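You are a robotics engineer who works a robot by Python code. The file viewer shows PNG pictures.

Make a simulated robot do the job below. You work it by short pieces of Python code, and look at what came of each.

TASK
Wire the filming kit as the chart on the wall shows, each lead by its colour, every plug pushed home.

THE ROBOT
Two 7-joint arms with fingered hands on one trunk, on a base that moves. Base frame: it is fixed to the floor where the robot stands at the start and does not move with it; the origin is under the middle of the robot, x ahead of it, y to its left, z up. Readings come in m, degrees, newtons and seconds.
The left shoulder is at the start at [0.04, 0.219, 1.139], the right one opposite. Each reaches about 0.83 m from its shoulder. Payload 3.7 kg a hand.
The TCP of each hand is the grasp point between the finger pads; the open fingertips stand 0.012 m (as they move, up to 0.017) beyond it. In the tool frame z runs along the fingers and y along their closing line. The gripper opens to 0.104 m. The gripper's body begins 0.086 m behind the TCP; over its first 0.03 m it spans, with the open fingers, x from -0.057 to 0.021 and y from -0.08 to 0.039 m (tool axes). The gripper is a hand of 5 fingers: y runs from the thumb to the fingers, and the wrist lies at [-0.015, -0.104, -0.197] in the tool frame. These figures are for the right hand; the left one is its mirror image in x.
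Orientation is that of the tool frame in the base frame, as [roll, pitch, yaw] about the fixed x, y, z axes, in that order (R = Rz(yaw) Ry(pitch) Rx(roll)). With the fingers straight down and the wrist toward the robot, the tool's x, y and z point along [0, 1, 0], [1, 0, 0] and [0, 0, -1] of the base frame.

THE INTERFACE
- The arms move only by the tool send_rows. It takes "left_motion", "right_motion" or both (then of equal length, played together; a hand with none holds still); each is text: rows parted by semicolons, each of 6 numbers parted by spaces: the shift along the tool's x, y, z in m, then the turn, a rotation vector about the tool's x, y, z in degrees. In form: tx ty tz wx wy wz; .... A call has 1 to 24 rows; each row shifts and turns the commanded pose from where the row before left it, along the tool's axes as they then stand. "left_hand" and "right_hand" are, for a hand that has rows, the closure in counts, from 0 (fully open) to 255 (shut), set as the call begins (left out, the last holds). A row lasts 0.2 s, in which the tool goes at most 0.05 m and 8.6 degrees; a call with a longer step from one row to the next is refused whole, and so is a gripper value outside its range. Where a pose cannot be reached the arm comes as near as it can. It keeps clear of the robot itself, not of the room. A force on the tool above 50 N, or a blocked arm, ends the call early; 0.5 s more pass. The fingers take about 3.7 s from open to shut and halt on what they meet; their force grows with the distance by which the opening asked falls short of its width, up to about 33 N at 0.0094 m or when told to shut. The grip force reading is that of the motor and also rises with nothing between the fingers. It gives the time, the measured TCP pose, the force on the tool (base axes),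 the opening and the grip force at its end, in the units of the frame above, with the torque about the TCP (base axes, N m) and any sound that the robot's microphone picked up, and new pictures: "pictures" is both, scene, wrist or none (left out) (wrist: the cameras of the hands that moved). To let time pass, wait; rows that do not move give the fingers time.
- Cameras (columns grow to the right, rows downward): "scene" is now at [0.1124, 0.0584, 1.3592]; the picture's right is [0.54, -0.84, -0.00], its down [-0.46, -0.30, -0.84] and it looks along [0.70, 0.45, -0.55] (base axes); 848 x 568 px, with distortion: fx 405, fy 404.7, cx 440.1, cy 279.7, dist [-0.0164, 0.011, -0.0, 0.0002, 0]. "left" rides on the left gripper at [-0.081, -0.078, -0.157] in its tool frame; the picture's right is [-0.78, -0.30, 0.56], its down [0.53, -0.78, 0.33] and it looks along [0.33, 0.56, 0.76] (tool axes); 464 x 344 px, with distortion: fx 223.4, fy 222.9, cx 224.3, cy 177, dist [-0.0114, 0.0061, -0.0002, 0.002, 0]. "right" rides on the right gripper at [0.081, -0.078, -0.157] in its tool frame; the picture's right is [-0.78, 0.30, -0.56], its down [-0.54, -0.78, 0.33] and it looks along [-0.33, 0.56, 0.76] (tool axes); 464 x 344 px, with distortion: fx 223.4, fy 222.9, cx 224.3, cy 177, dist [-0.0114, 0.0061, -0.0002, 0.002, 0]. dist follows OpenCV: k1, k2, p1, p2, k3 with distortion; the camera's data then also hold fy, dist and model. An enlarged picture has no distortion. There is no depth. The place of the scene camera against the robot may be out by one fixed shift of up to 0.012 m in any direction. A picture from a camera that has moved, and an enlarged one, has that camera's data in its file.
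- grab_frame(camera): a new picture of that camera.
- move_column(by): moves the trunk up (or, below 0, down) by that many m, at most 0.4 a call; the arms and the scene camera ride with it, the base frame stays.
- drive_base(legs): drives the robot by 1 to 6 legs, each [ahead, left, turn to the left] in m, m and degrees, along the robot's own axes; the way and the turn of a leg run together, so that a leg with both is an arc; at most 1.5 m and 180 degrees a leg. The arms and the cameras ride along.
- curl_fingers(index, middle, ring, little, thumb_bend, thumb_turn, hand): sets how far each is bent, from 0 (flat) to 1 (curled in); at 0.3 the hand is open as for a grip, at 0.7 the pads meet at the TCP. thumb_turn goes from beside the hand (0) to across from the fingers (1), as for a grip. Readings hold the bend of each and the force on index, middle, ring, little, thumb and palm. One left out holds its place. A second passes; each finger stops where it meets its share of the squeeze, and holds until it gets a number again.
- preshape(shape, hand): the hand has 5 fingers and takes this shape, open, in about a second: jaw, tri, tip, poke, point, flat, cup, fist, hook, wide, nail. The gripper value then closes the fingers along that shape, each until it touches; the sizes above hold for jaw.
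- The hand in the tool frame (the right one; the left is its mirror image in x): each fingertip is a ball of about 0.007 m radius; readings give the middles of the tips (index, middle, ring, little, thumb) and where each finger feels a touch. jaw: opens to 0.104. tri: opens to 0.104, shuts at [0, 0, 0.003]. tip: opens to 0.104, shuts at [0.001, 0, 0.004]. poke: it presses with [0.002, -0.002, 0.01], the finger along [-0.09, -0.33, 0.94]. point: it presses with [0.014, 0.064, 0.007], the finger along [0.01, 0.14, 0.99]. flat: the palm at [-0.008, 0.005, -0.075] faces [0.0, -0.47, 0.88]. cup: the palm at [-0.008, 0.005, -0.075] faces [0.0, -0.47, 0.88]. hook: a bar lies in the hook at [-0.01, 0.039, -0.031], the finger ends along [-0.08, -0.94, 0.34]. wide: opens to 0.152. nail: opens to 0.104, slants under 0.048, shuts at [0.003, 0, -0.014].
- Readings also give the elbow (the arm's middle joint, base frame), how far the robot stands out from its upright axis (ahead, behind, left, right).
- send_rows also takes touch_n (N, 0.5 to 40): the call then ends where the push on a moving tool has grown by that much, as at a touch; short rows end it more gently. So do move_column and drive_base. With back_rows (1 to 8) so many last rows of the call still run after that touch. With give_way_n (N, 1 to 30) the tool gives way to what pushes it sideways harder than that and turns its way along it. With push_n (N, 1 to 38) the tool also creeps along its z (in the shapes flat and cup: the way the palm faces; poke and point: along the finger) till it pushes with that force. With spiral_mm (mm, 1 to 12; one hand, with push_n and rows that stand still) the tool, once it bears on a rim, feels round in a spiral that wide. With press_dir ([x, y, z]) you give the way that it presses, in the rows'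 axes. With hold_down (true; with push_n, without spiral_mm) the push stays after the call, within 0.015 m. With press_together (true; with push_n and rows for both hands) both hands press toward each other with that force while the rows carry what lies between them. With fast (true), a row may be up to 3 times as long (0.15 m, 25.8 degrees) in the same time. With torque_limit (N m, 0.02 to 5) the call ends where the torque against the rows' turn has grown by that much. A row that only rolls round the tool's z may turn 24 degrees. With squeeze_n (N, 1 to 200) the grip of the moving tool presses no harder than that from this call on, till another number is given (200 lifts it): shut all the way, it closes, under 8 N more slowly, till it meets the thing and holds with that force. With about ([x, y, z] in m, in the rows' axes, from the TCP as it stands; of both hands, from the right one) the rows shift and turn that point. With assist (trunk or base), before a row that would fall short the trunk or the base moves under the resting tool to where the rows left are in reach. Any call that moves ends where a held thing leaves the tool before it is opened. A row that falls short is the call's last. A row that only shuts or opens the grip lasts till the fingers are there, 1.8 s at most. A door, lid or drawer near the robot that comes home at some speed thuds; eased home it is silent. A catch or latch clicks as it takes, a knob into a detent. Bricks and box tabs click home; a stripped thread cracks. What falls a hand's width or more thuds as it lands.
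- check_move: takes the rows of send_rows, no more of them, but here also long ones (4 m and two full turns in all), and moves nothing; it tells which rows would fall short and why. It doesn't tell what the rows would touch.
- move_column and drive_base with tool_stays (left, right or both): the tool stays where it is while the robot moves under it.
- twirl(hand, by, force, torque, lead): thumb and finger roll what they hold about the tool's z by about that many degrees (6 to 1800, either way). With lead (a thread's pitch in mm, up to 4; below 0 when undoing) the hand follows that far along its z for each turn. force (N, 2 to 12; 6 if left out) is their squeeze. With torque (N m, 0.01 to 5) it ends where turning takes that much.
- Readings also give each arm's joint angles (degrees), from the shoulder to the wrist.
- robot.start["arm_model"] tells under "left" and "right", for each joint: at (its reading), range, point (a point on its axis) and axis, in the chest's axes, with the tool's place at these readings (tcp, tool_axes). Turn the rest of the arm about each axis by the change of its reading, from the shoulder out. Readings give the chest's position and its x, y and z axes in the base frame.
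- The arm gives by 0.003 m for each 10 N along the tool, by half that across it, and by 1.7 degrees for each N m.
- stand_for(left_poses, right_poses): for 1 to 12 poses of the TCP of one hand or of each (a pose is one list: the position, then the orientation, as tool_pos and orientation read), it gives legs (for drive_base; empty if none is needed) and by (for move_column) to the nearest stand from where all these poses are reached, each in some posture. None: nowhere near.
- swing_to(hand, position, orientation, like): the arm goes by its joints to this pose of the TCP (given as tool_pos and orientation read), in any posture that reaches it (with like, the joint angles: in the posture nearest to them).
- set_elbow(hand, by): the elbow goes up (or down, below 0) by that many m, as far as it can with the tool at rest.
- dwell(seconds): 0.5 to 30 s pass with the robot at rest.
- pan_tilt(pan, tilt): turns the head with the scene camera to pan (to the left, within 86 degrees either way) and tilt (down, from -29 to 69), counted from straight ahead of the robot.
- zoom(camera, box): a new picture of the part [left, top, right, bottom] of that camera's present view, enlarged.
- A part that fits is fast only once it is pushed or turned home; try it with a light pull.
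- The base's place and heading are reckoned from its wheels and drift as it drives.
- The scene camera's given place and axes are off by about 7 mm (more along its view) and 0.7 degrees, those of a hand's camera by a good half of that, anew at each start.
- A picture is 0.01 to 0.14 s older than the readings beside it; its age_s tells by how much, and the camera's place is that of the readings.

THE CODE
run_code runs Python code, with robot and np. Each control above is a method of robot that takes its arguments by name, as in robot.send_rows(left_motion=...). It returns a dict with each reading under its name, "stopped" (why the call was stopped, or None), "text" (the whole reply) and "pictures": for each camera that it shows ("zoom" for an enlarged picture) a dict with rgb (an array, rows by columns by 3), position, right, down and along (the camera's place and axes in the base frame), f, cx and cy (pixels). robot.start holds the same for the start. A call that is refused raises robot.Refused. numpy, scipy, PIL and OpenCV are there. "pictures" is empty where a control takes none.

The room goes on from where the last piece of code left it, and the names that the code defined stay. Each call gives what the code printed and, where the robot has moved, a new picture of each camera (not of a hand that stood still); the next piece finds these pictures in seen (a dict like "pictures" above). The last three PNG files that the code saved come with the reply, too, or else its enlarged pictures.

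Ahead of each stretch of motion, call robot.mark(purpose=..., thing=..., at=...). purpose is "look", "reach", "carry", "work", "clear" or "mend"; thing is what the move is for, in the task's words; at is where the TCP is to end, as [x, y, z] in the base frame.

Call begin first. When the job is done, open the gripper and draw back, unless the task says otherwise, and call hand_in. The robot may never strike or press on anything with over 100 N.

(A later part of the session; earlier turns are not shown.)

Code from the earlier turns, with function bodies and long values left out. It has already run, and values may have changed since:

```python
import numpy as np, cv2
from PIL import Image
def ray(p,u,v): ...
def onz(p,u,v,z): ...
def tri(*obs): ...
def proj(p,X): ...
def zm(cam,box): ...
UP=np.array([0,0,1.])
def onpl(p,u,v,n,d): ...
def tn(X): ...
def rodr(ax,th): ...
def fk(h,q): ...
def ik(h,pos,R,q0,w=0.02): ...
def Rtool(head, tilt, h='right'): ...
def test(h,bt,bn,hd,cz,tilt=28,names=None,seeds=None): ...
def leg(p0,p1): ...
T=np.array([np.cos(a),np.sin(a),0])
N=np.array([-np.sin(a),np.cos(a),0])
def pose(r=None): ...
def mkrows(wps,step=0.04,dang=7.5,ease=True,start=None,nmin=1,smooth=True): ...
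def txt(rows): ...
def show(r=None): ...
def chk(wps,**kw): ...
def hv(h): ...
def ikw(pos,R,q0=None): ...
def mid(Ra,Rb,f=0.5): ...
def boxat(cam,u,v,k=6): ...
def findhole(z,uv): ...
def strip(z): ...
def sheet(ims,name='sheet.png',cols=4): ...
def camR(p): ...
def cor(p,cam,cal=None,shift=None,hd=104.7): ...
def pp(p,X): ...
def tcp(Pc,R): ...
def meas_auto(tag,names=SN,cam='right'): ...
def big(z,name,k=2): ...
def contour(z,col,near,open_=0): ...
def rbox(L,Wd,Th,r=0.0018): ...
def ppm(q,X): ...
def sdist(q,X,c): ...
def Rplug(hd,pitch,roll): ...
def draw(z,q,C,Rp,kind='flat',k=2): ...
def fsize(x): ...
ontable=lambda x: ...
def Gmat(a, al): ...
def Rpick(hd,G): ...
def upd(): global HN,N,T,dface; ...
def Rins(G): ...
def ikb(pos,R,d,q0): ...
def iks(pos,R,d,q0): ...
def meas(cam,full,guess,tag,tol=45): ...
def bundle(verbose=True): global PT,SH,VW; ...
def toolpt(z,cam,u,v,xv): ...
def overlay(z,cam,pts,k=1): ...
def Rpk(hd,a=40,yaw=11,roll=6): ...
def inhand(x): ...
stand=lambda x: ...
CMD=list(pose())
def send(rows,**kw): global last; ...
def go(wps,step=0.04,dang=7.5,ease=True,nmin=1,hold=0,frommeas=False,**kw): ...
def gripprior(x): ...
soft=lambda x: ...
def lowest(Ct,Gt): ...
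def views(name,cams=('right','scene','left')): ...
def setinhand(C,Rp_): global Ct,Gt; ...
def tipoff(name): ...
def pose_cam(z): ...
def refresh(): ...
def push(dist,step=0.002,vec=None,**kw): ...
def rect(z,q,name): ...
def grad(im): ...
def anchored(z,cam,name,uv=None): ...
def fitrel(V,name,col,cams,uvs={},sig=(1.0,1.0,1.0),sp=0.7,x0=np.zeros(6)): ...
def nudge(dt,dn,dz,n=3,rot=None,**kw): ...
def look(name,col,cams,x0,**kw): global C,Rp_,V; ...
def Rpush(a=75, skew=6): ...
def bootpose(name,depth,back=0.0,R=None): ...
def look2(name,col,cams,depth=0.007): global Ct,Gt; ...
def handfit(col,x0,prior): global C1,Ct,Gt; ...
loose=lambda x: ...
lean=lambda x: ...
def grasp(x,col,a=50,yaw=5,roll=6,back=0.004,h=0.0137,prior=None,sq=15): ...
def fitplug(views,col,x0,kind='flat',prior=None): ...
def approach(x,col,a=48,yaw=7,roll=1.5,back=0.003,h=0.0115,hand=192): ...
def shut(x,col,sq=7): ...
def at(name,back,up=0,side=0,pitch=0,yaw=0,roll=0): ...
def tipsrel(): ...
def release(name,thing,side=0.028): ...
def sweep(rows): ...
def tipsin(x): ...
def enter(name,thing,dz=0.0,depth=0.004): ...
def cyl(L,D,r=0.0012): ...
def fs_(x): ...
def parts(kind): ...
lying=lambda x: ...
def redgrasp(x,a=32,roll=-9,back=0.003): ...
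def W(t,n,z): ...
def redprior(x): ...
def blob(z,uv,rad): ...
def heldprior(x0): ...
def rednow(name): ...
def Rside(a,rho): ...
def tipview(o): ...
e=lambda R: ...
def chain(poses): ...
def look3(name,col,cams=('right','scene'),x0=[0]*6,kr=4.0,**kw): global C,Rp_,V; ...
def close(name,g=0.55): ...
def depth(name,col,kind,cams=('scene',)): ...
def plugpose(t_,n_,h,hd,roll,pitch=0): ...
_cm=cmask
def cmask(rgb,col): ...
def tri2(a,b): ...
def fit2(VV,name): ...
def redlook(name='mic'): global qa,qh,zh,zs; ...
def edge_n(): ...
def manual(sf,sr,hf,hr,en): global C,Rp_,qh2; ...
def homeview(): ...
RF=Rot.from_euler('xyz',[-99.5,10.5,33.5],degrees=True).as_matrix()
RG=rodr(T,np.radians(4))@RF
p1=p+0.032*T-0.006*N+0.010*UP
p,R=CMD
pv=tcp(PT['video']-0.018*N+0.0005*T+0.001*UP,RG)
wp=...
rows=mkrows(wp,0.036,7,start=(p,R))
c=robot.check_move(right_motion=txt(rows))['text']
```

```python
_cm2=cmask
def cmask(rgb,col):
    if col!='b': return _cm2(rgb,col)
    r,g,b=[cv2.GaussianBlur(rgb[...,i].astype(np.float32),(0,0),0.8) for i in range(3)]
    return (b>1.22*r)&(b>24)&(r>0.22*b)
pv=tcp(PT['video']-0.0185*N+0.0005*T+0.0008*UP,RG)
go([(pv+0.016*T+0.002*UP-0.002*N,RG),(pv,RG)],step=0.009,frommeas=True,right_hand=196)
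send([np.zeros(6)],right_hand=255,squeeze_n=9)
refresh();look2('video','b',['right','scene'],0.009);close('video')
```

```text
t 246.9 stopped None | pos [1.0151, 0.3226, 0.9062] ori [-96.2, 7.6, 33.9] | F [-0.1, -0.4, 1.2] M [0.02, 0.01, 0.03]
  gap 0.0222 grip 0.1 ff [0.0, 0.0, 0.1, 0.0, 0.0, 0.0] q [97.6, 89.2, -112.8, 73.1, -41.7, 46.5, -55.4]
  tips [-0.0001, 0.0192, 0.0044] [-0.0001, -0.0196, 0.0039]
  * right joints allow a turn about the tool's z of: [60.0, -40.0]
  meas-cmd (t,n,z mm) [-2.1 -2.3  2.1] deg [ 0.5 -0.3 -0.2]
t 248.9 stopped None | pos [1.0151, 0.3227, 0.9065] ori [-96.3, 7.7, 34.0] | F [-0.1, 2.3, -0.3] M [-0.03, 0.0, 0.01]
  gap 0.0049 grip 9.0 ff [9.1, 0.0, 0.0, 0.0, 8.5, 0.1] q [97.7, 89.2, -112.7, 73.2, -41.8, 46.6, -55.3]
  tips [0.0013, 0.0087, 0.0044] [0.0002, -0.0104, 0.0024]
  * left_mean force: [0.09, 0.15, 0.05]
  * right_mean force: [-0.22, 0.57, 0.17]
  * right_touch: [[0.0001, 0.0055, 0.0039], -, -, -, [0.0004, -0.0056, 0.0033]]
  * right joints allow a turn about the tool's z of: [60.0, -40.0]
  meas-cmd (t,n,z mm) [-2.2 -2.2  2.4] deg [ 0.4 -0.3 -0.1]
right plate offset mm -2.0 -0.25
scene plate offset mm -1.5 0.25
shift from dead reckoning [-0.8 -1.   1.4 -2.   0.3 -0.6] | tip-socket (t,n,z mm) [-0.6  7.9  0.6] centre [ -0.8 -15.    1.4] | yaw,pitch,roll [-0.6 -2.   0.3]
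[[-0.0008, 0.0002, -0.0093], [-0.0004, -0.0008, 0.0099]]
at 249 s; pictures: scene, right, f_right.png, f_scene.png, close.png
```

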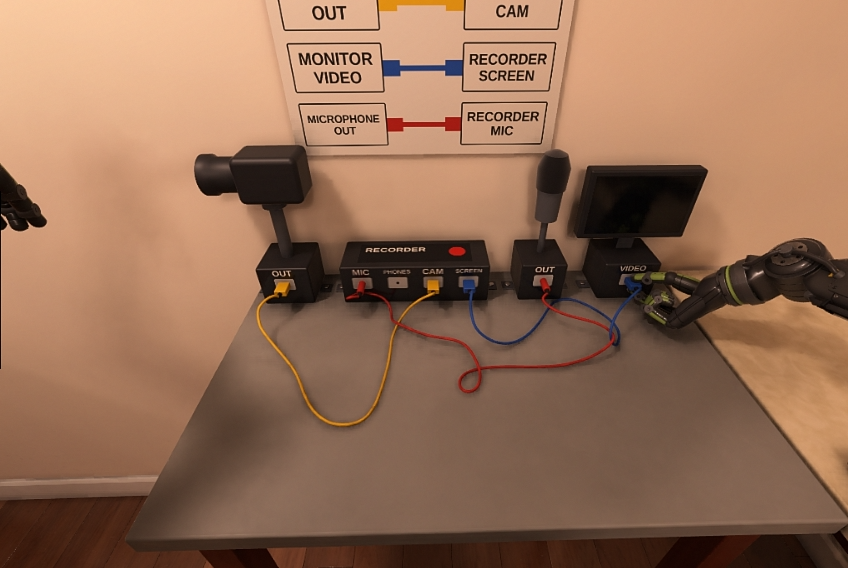

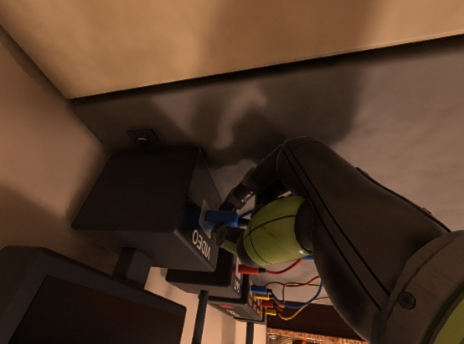

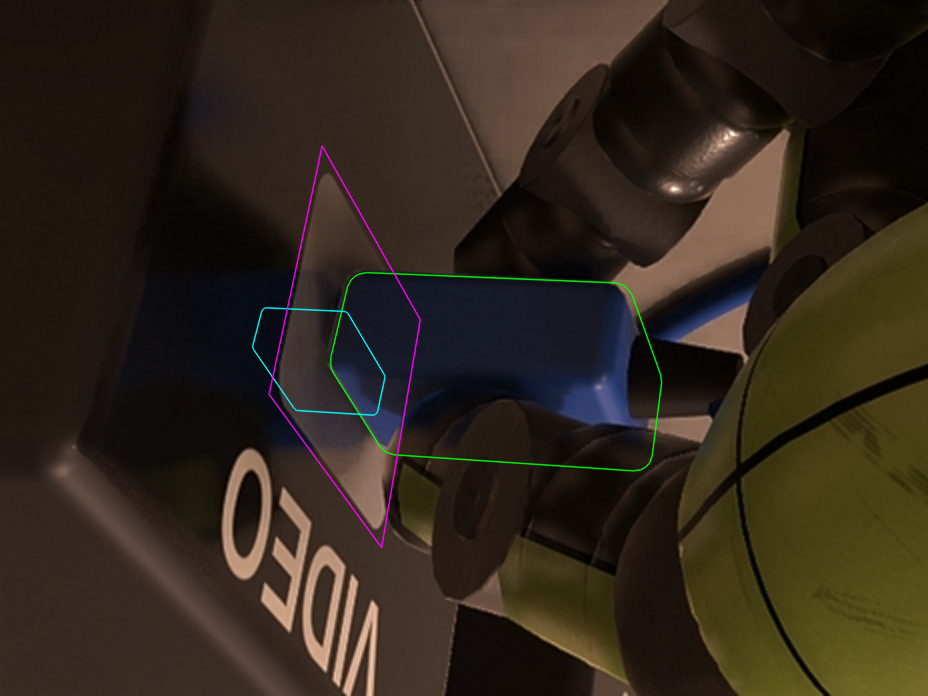

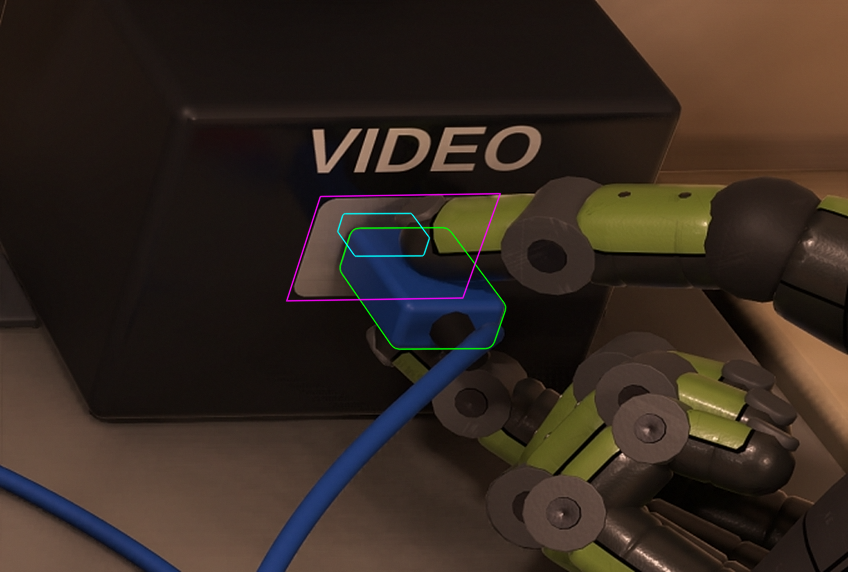

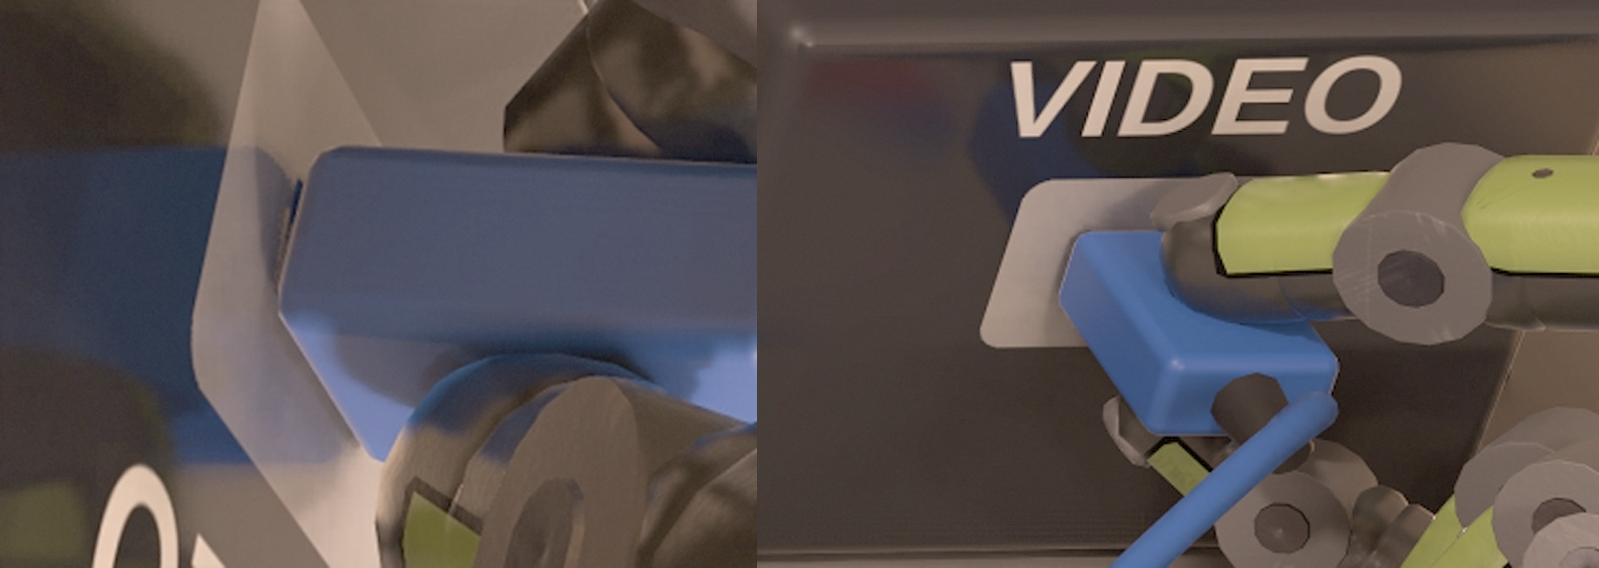

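```python
robot.mark(purpose='work',thing='blue plug into MONITOR VIDEO',at=[float(v) for v in pose()[0]+0.001*N])
nudge(0.7,8.5,0.3,5,rot=(-2.5,0,-0.8),right_hand=255,squeeze_n=19)
refresh();look2('video','b',['right','scene'],0.009);close('video')
```

```text
t 250.3 stopped None | pos [1.0178, 0.3261, 0.9058] ori [-98.3, 9.7, 33.2] | F [-3.1, -10.9, 0.3] M [0.01, 0.06, 0.04]
  gap 0.0044 grip 18.5 ff [17.7, 0.1, 0.0, 0.1, 18.6, 0.1] q [97.6, 87.2, -112.4, 70.1, -42.1, 49.7, -53.1]
  tips [0.0025, 0.0092, 0.0042] [-0.0032, -0.0096, 0.0023]
  * right_touch: [[0.0009, 0.0065, 0.0039], -, -, -, [-0.0021, -0.0057, 0.003]]
  * right joints allow a turn about the tool's z of: [50.0, -50.0]
  meas-cmd (t,n,z mm) [-0.6 -7.1  1.6] deg [ 0.1 -0.   0.2]
  F(t,n,z) [ -1.8 -11.2   0.3] M [0.   0.06 0.04]
right plate offset mm 1.75 0.625
scene plate offset mm -1.5 0.25
shift from dead reckoning [ 0.4 -0.9  0.3  1.3 -2.9  2.8] | tip-socket (t,n,z mm) [-0.7  8.1  0.8] centre [  0.4 -14.9   0.3] | yaw,pitch,roll [ 2.8  1.2 -2.9]
[[0.0018, -0.0022, -0.0097], [0.0015, -0.0007, 0.01]]
at 250 s; pictures: scene, f_right.png, f_scene.png, close.png
```

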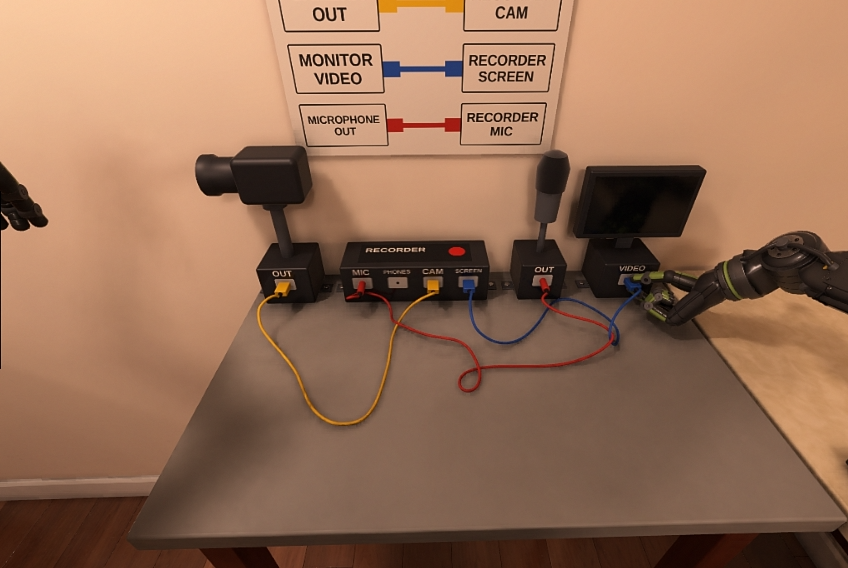

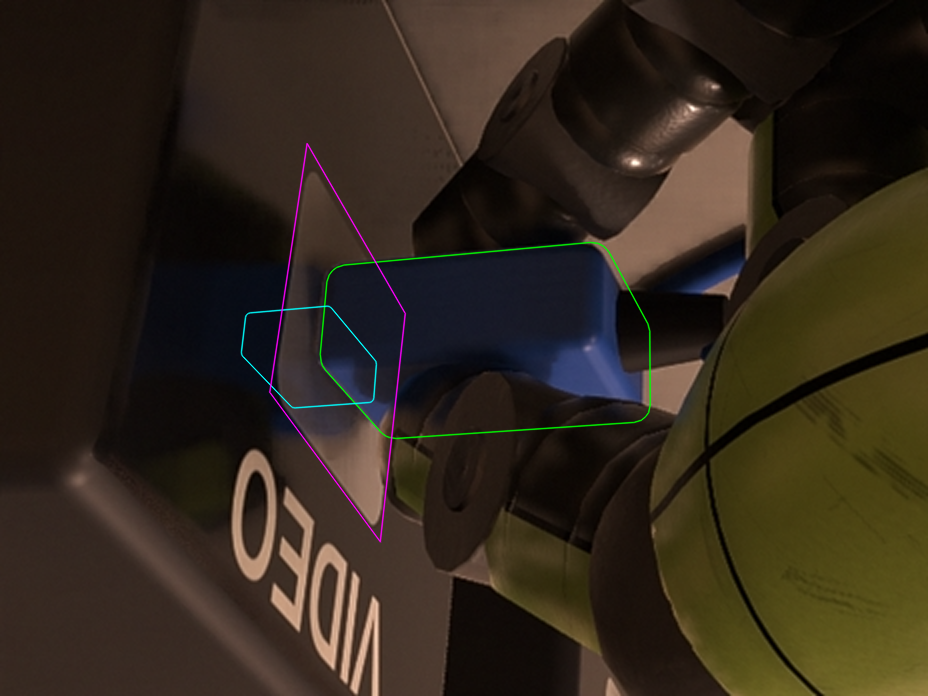

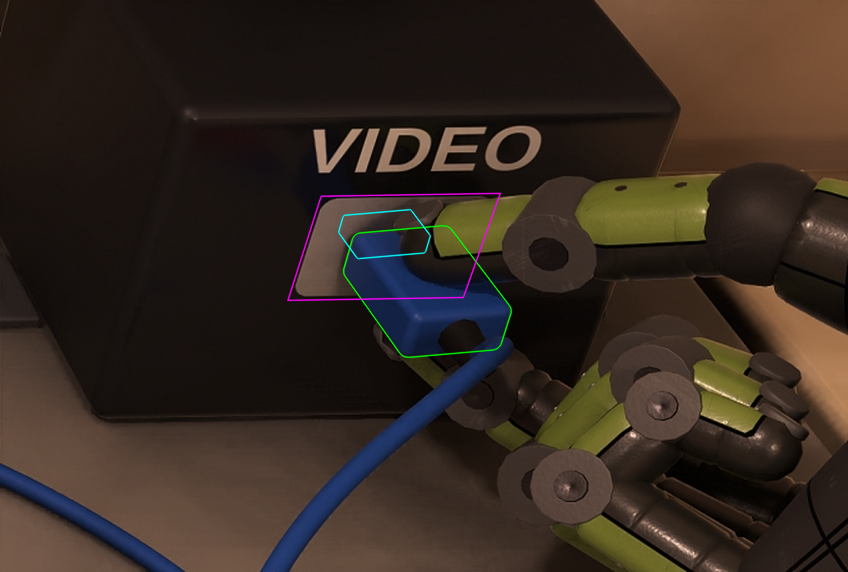

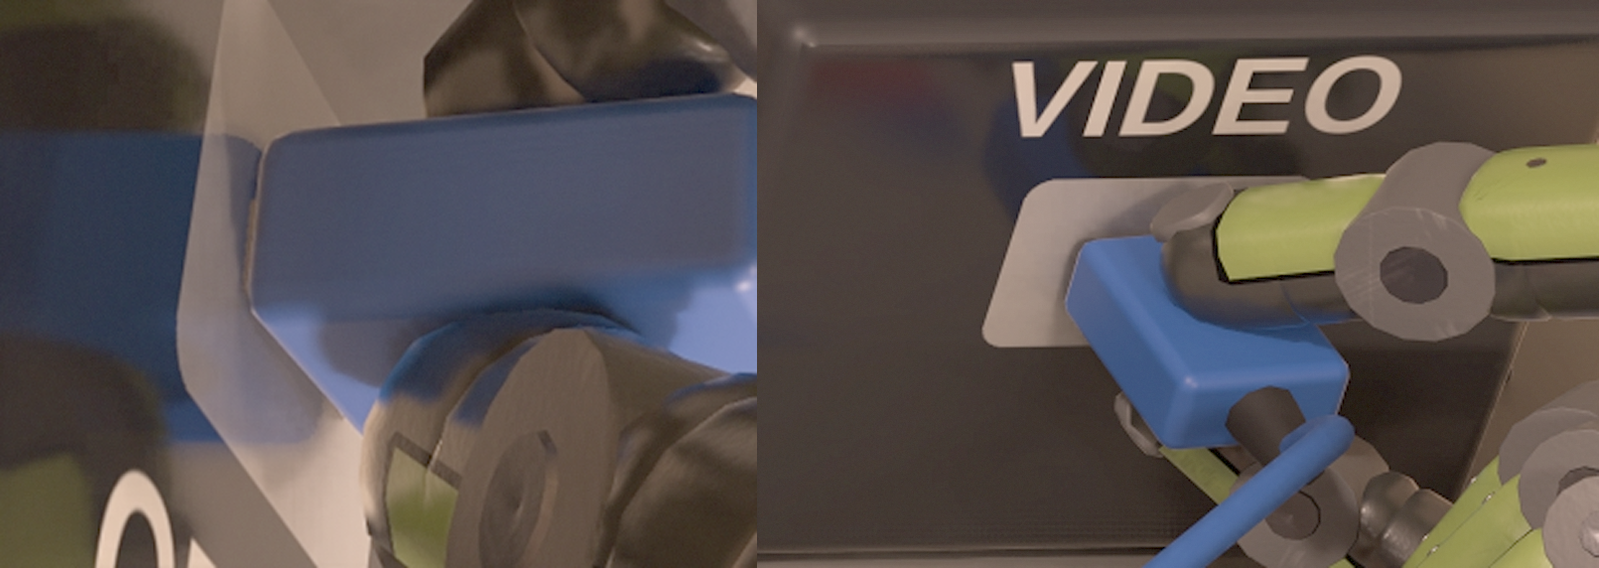

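```python
nudge(-1.7,0.8,0.7,4,rot=(-0.8,1.5,-2.3))
refresh();look2('video','b',['right','scene'],0.009);close('video')
```

```text
t 251.6 stopped None | pos [1.0163, 0.3254, 0.9071] ori [-98.0, 11.5, 30.9] | F [-2.6, -10.7, 0.3] M [0.02, 0.02, 0.04]
  gap 0.0041 grip 18.9 ff [19.2, 0.0, 0.1, 0.0, 19.7, 0.0] q [97.6, 87.9, -112.3, 71.5, -42.5, 48.4, -49.6]
  tips [0.0016, 0.0096, 0.0043] [-0.0015, -0.0089, 0.0026]
  * right_touch: [[0.001, 0.0066, 0.0047], -, -, -, [-0.0008, -0.0044, 0.0034]]
  * right joints allow a turn about the tool's z of: [60.0, -40.0]
  meas-cmd (t,n,z mm) [-0.4 -8.8  2.2] deg [-0.   0.1  0.2]
  F(t,n,z) [ -1.3 -10.9   0.3] M [0.02 0.02 0.04]
right plate offset mm 0.625 0.625
scene plate offset mm -1.375 0.375
shift from dead reckoning [-0.5 -0.3  0.5  0.5 -2.4 -0.3] | tip-socket (t,n,z mm) [-0.4  8.7  0.7] centre [ -0.5 -14.3   0.5] | yaw,pitch,roll [-0.3  0.5 -2.4]
[[0.0009, -0.0003, -0.0092], [0.0022, -0.0011, 0.0096]]
at 252 s; pictures: scene, right, f_right.png, f_scene.png, close.png
```

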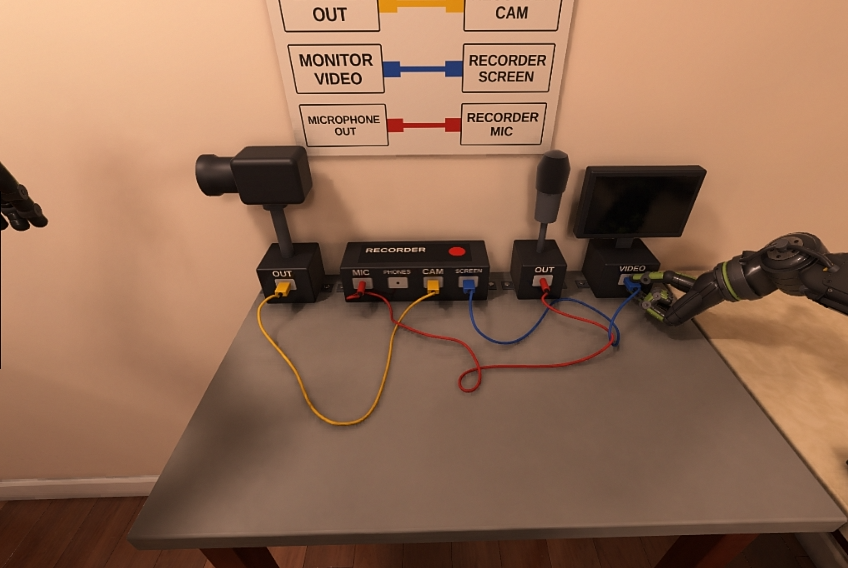

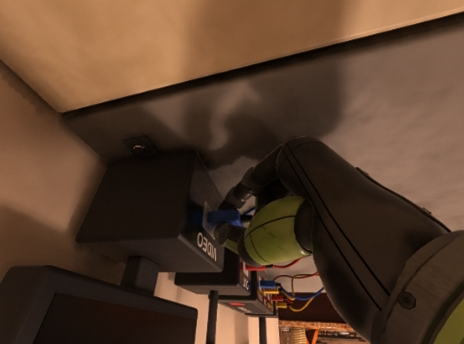

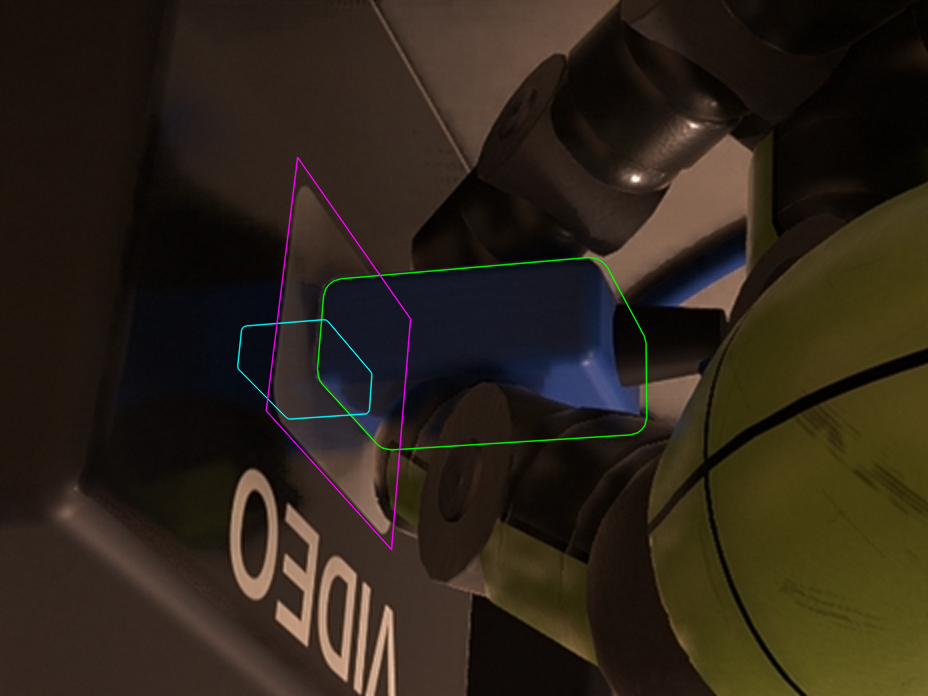

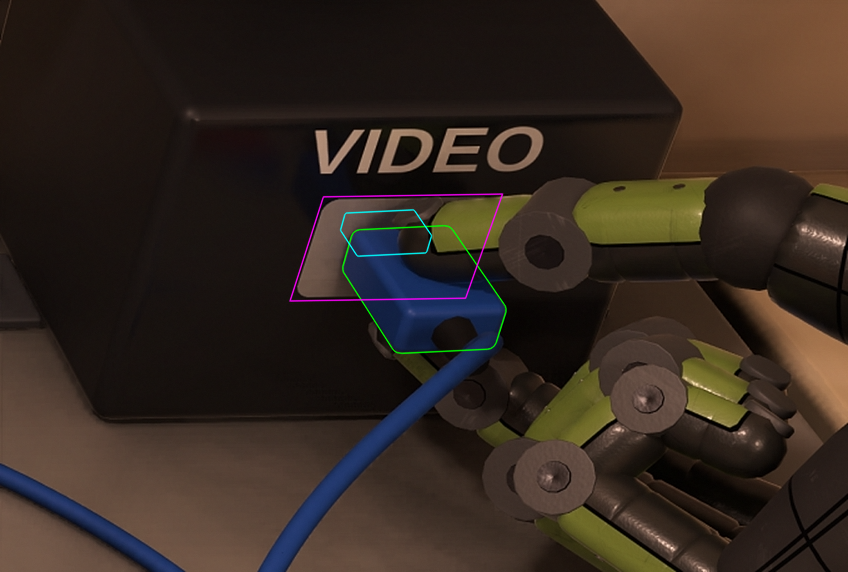

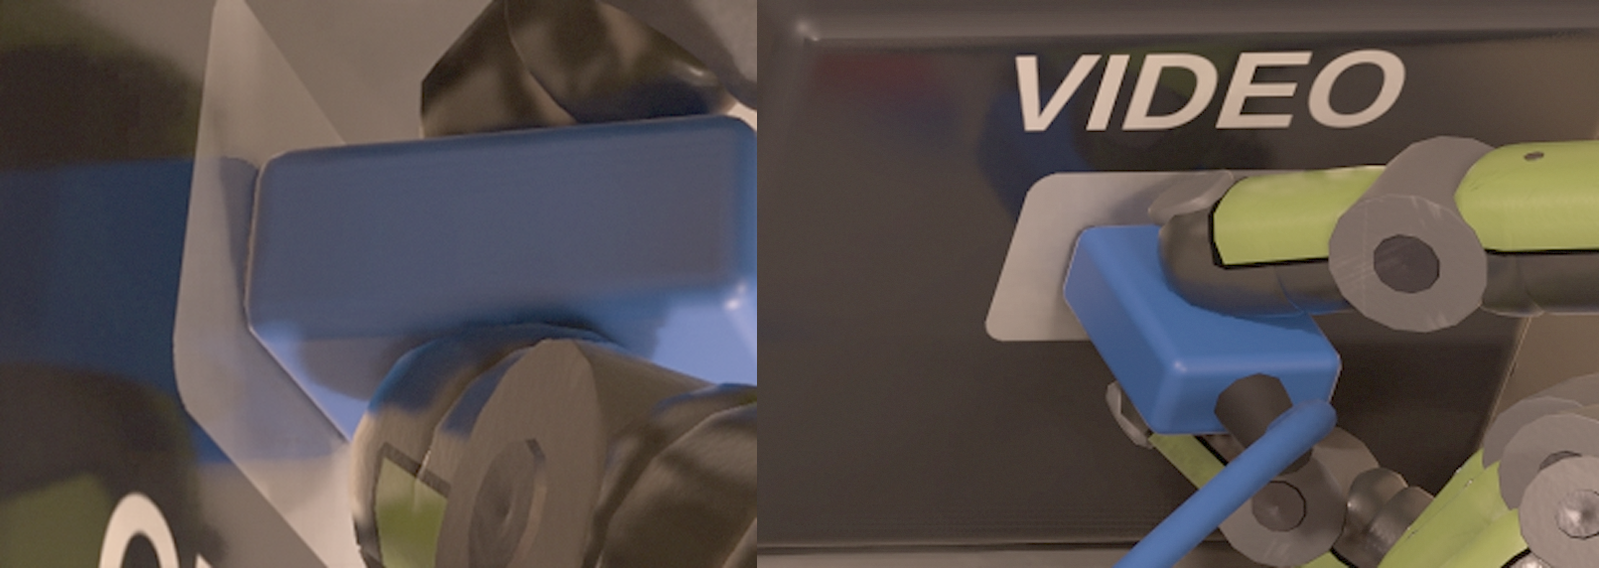

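```python
nudge(1.4,-6.8,-1.8,5,rot=(4,-0.5,2.0),right_hand=255,squeeze_n=9)
refresh();look2('video','b',['right','scene'],0.009);close('video')
```

```text
t 253.0 stopped None | pos [1.0167, 0.3252, 0.9043] ori [-95.1, 8.2, 33.4] | F [-2.3, -2.2, 0.1] M [-0.02, -0.06, 0.01]
  gap 0.0044 grip 9.5 ff [9.6, 0.0, 0.0, 0.0, 9.4, 0.0] q [96.2, 89.2, -112.2, 72.9, -39.3, 45.3, -56.6]
  tips [0.0011, 0.0083, 0.0031] [-0.0011, -0.0115, 0.0024]
  * right_touch: [[-0.0002, 0.005, 0.004], -, -, -, [0.0008, -0.0059, 0.0034]]
  * right joints allow a turn about the tool's z of: [50.0, -40.0]
  meas-cmd (t,n,z mm) [-1.4 -2.2  1.4] deg [ 0.3 -0.2  0.2]
  F(t,n,z) [-2.  -2.5  0.1] M [-0.01 -0.06  0.01]
right plate offset mm -1.875 -0.125
scene plate offset mm -1.375 0.125
shift from dead reckoning [-0.4 -0.4  0.7  0.3  0.7  0.2] | tip-socket (t,n,z mm) [-0.4  8.6  0.8] centre [ -0.4 -14.4   0.7] | yaw,pitch,roll [0.2 0.3 0.7]
[[-0.0013, 0.0001, -0.0091], [0.0001, 0.0005, 0.0107]]
at 253 s; pictures: scene, right, f_right.png, f_scene.png, close.png
```

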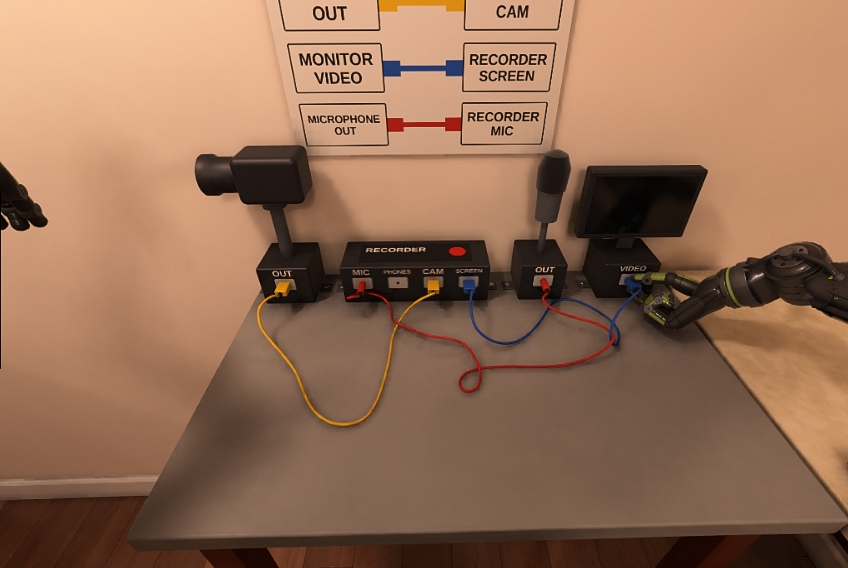

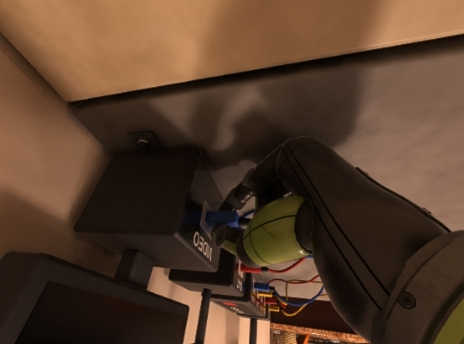

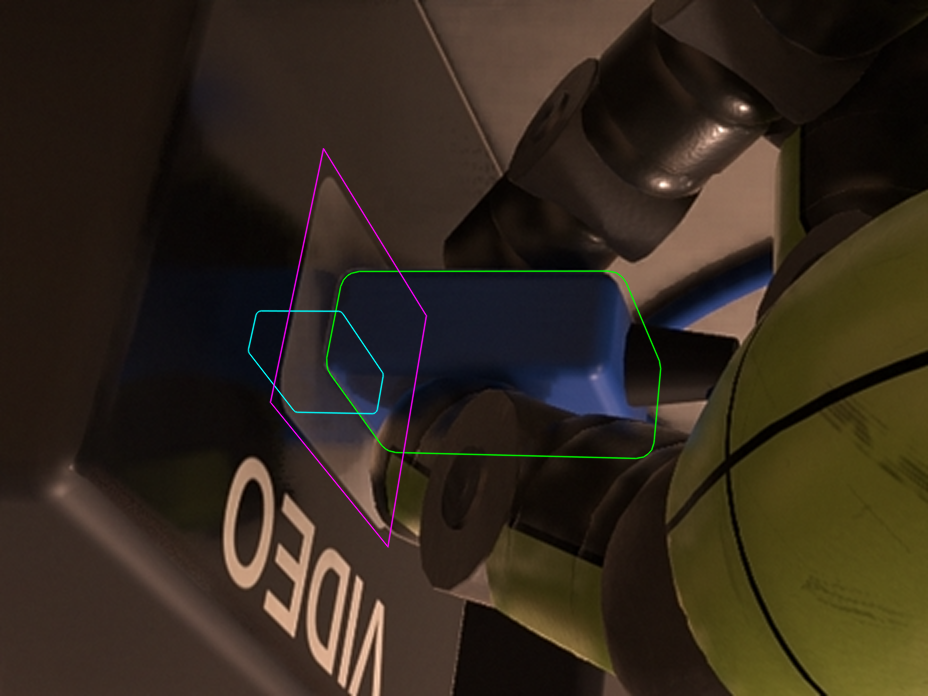

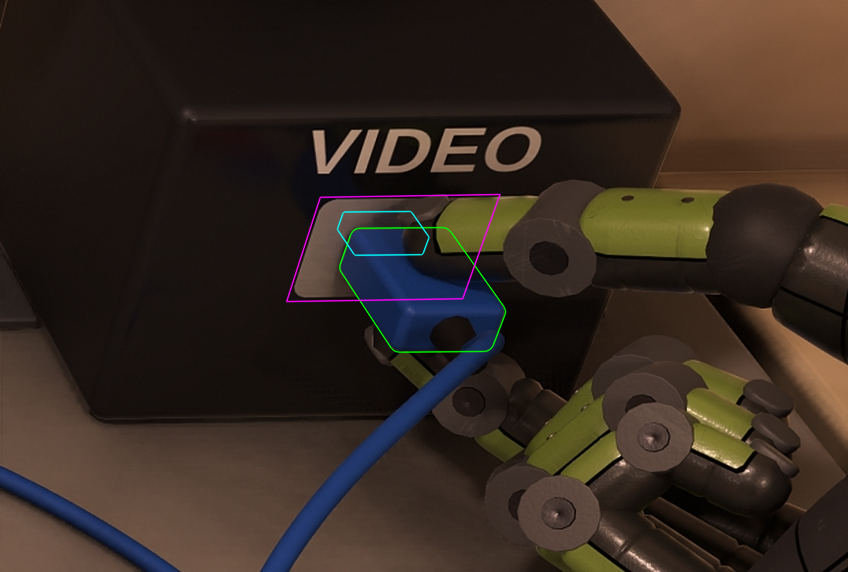

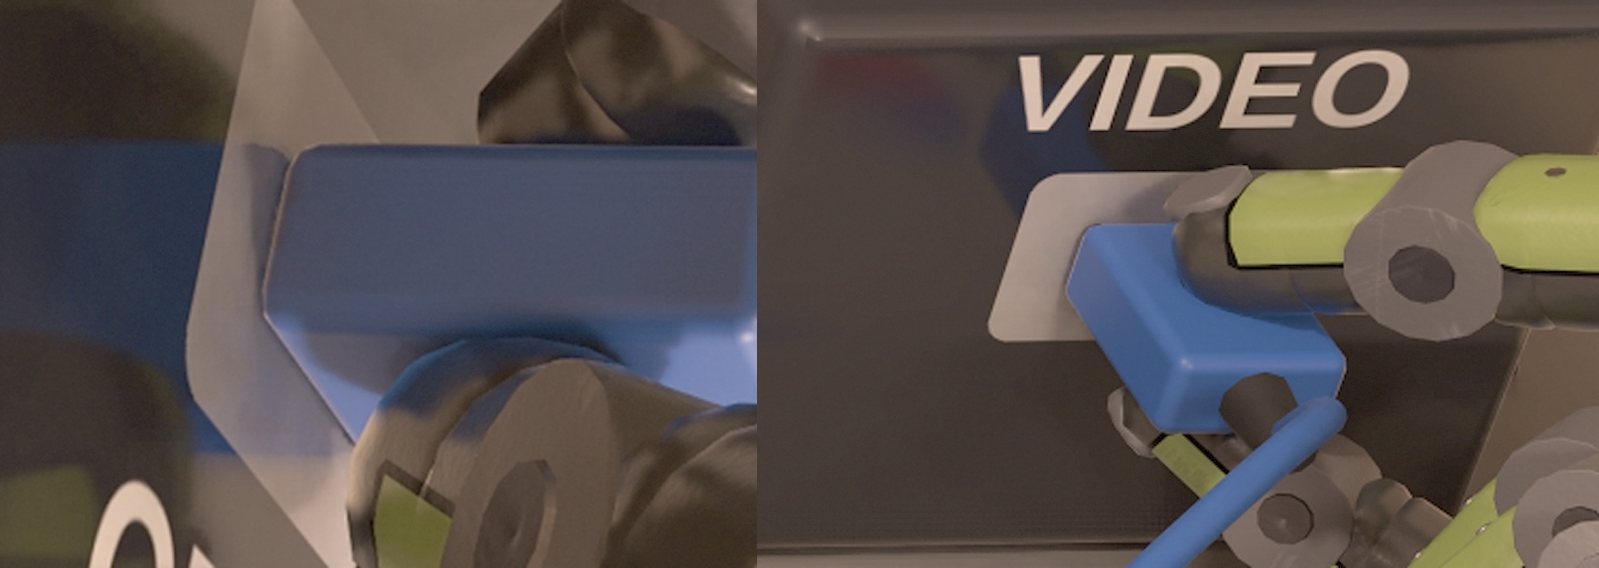

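```python
p,R=CMD;pend=W(1.03,0.22,1.04)
robot.mark(purpose='clear',thing='blue plug at MONITOR VIDEO',at=[float(v) for v in pend])
send([np.r_[R.T@(-0.001*N),0,0,0],np.r_[R.T@(-0.0015*N),0,0,0]],right_hand=188)
p,R=CMD
go([(p+0.014*T+0.003*UP-0.001*N,R),(p+0.036*T+0.010*UP-0.008*N,R),(p+0.048*T+0.04*UP-0.04*N,R)],step=0.014)
refresh();close('video')
rows=mkrows([(W(1.022,0.35,0.995),R),(pend,R)],0.035,7,start=tuple(CMD));c=robot.check_move(right_motion=txt(rows))['text'];assert c.startswith('every'),c
send(rows,right_hand=0);refresh()
cmask=_cm
ims=[depth(*a) for a in [('camout','y','flat'),('mic','r','round'),('cam','y','flat'),('screen','b','flat'),('micout','r','round'),('video','b','flat')]]
Image.fromarray(np.vstack([np.hstack(ims[:3]),np.hstack(ims[3:])])).save('d.png')
big(zm('scene',[230,130,690,438]),'a.png',1.6)
```

```text
t 254.6 stopped None | pos [1.0172, 0.3226, 0.904] ori [-95.2, 8.4, 33.1] | F [-1.1, 0.4, -0.1] M [0.0, 0.0, 0.03]
  gap 0.0277 grip 0.1 ff [0.0, 0.0, 0.0, 0.1, 0.0, 0.0] q [96.2, 89.7, -112.1, 73.6, -39.7, 45.2, -56.2]
  tips [-0.0004, 0.0205, 0.0042] [0.0006, -0.0217, 0.0034]
  * right joints allow a turn about the tool's z of: [60.0, -40.0]
  meas-cmd (t,n,z mm) [-0.6 -2.2  1.1] deg [ 0.1 -0.1 -0.1]
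t 256.4 stopped None | pos [1.0599, 0.2782, 0.9425] ori [-95.2, 8.3, 33.1] | F [0.0, 0.3, -0.2] M [0.01, 0.02, -0.03]
  gap 0.0276 grip 0.1 ff [0.0, 0.0, 0.0, 0.0, 0.0, 0.0] q [105.6, 99.1, -110.0, 75.7, -49.0, 56.7, -52.7]
  tips [-0.0004, 0.0205, 0.0042] [0.0006, -0.0217, 0.0034]
  * right joints allow a turn about the tool's z of: [60.0, -60.0]
  meas-cmd (t,n,z mm) [-1.1 -1.4 -0.4] deg [ 0.2 -0.2 -0.1]
t 258.6 stopped None | pos [1.0482, 0.0971, 1.0414] ori [-95.1, 8.3, 33.2] | F [1.3, 0.6, -0.1] M [-0.01, 0.0, 0.02]
  gap 0.097 grip 0.1 ff [0.0, 0.0, 0.0, 0.0, 0.0, 0.0] q [105.7, 129.4, -83.2, 106.0, -58.4, 78.2, -36.6]
  tips [0.0001, 0.0573, 0.0037] [-0.0001, -0.0594, 0.0014]
  * right joints allow a turn about the tool's z of: [360.0, -70.0]
  meas-cmd (t,n,z mm) [-0.1 -2.3  1.4] deg [ 0.2 -0.1 -0. ]
scene plate offset mm -0.75 0.375
camout depth mm, yaw, pitch, roll [ 9.87 -1.53 -0.4   0.24]
scene plate offset mm -0.75 0.375
mic depth mm, yaw, pitch, roll [14.6  -2.1   3.62  0.15]
scene plate offset mm -1.0 0.25
cam depth mm, yaw, pitch, roll [ 9.96 -0.48  0.52  0.65]
scene plate offset mm -1.0 0.25
screen depth mm, yaw, pitch, roll [ 9.54 -0.58 -1.48 -0.49]
scene plate offset mm -1.25 0.25
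micout depth mm, yaw, pitch, roll [14.71  1.24  2.06  0.61]
scene plate offset mm -1.375 0.25
video depth mm, yaw, pitch, roll [ 9.42 -0.04 -0.24  0.58]
at 260 s; pictures: scene, right, close.png, d.png, a.png
```

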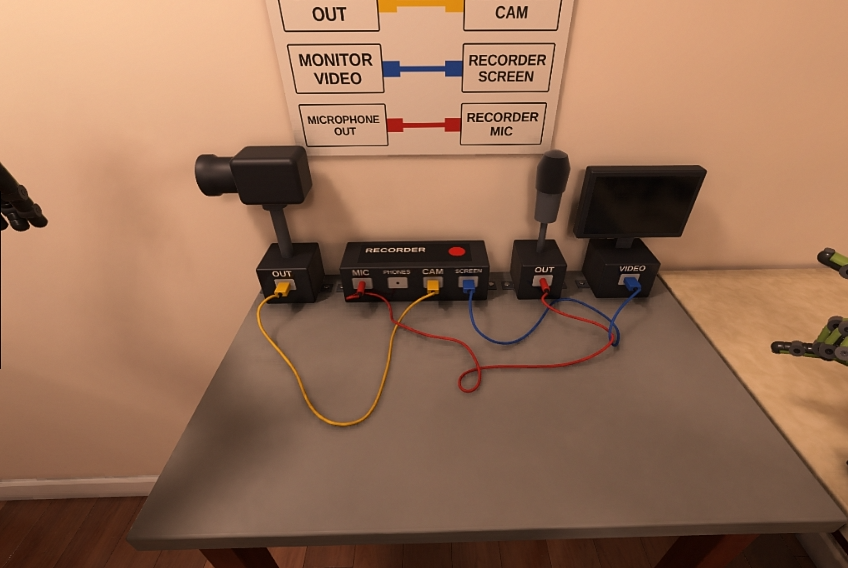

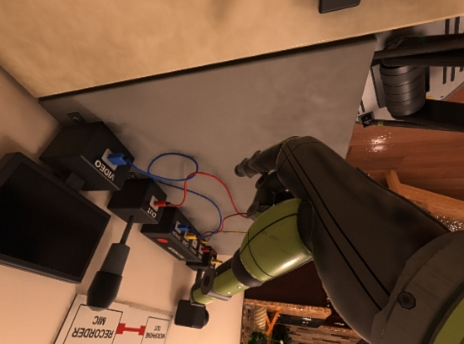

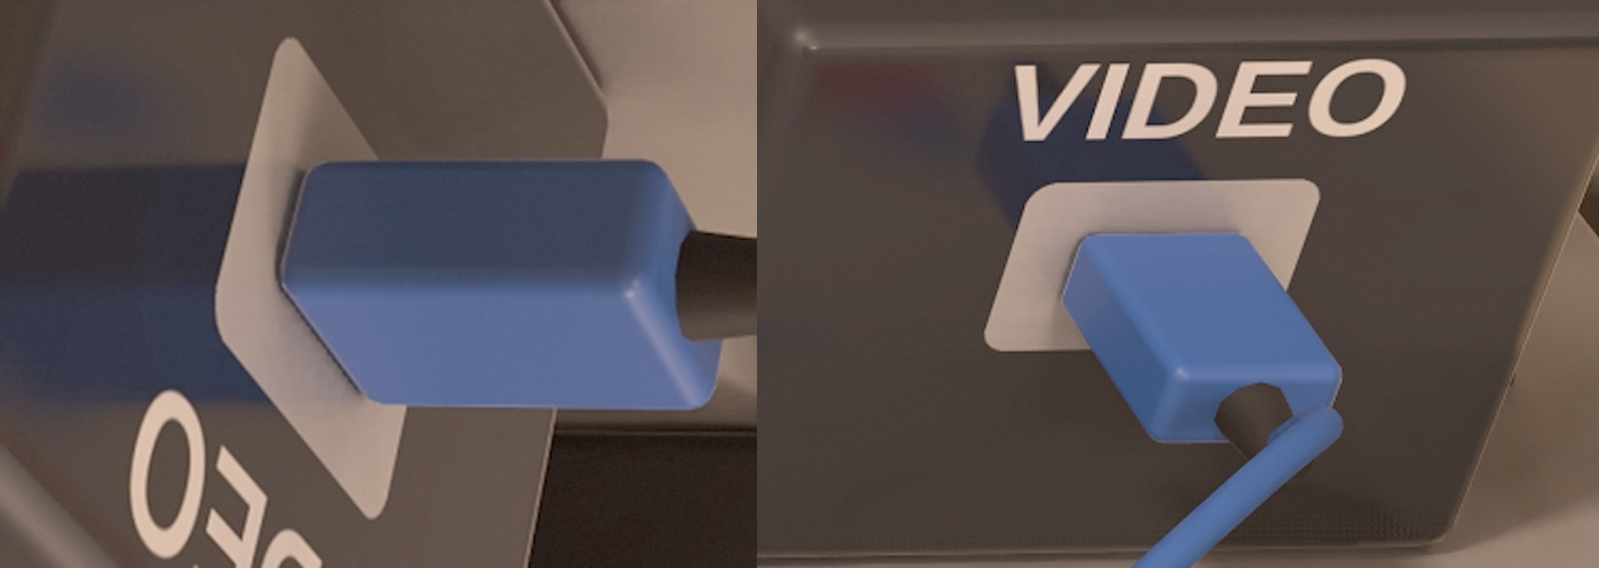

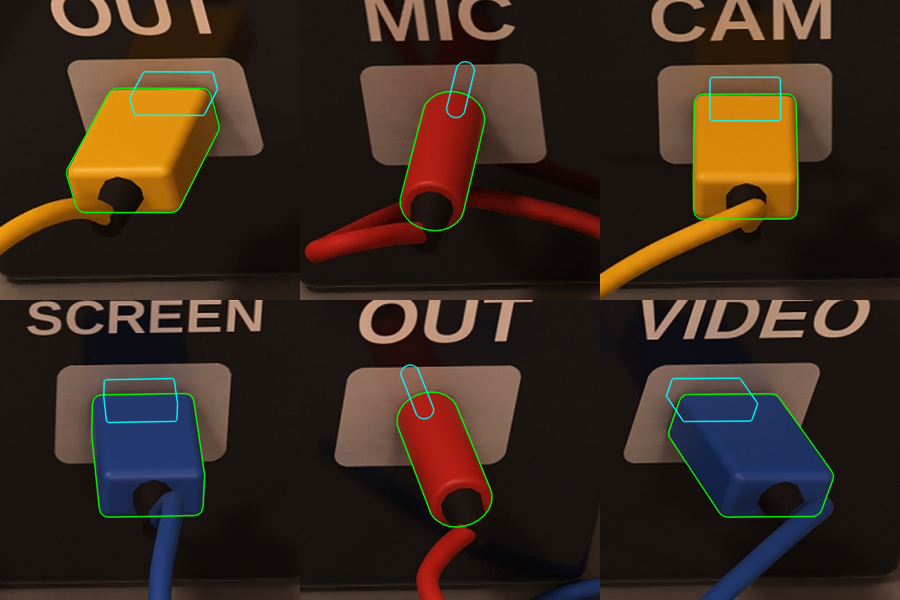

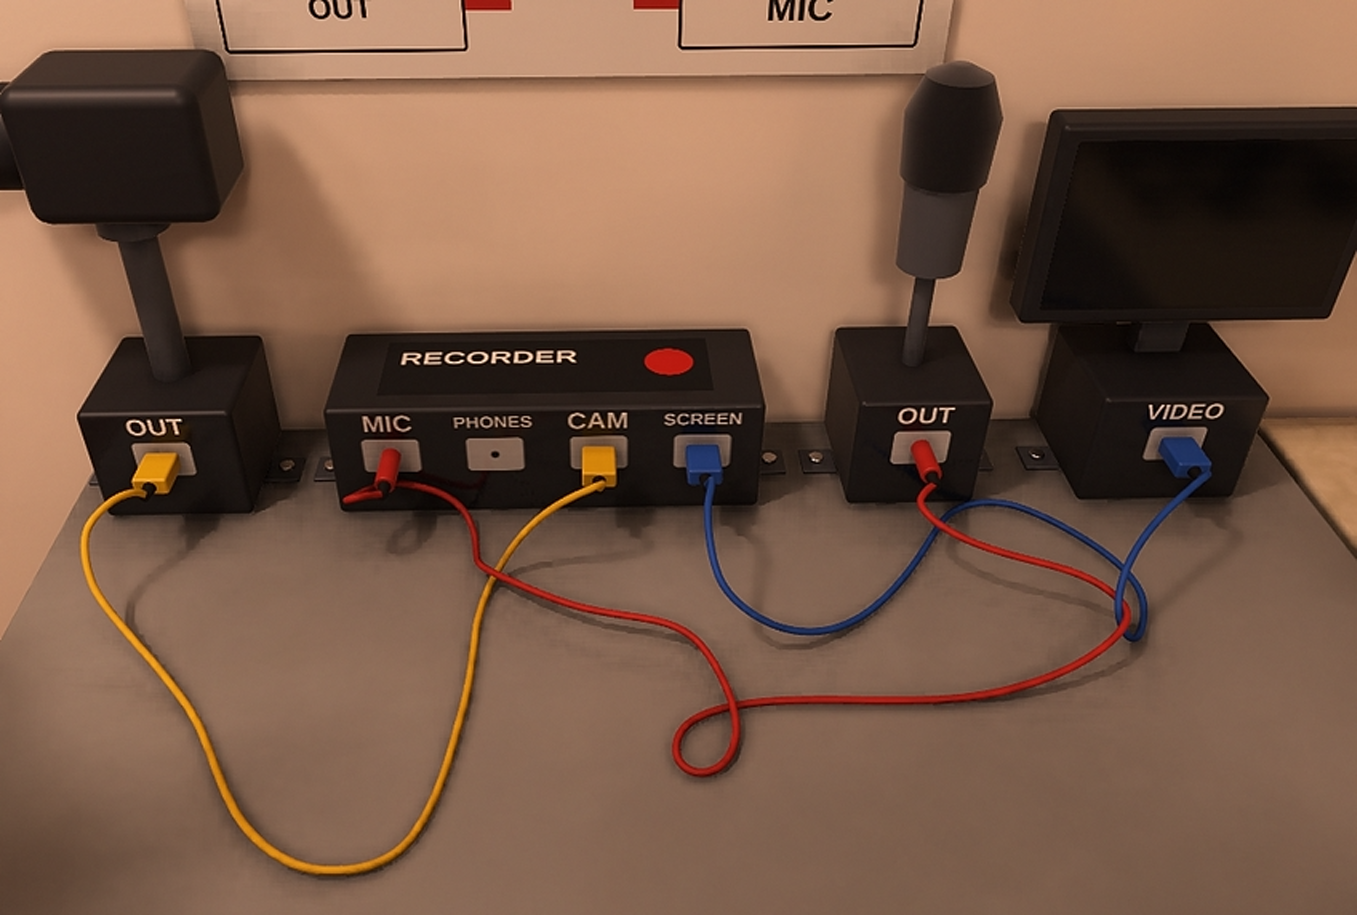

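Request:
hand_in()

```text
Handed in.
```

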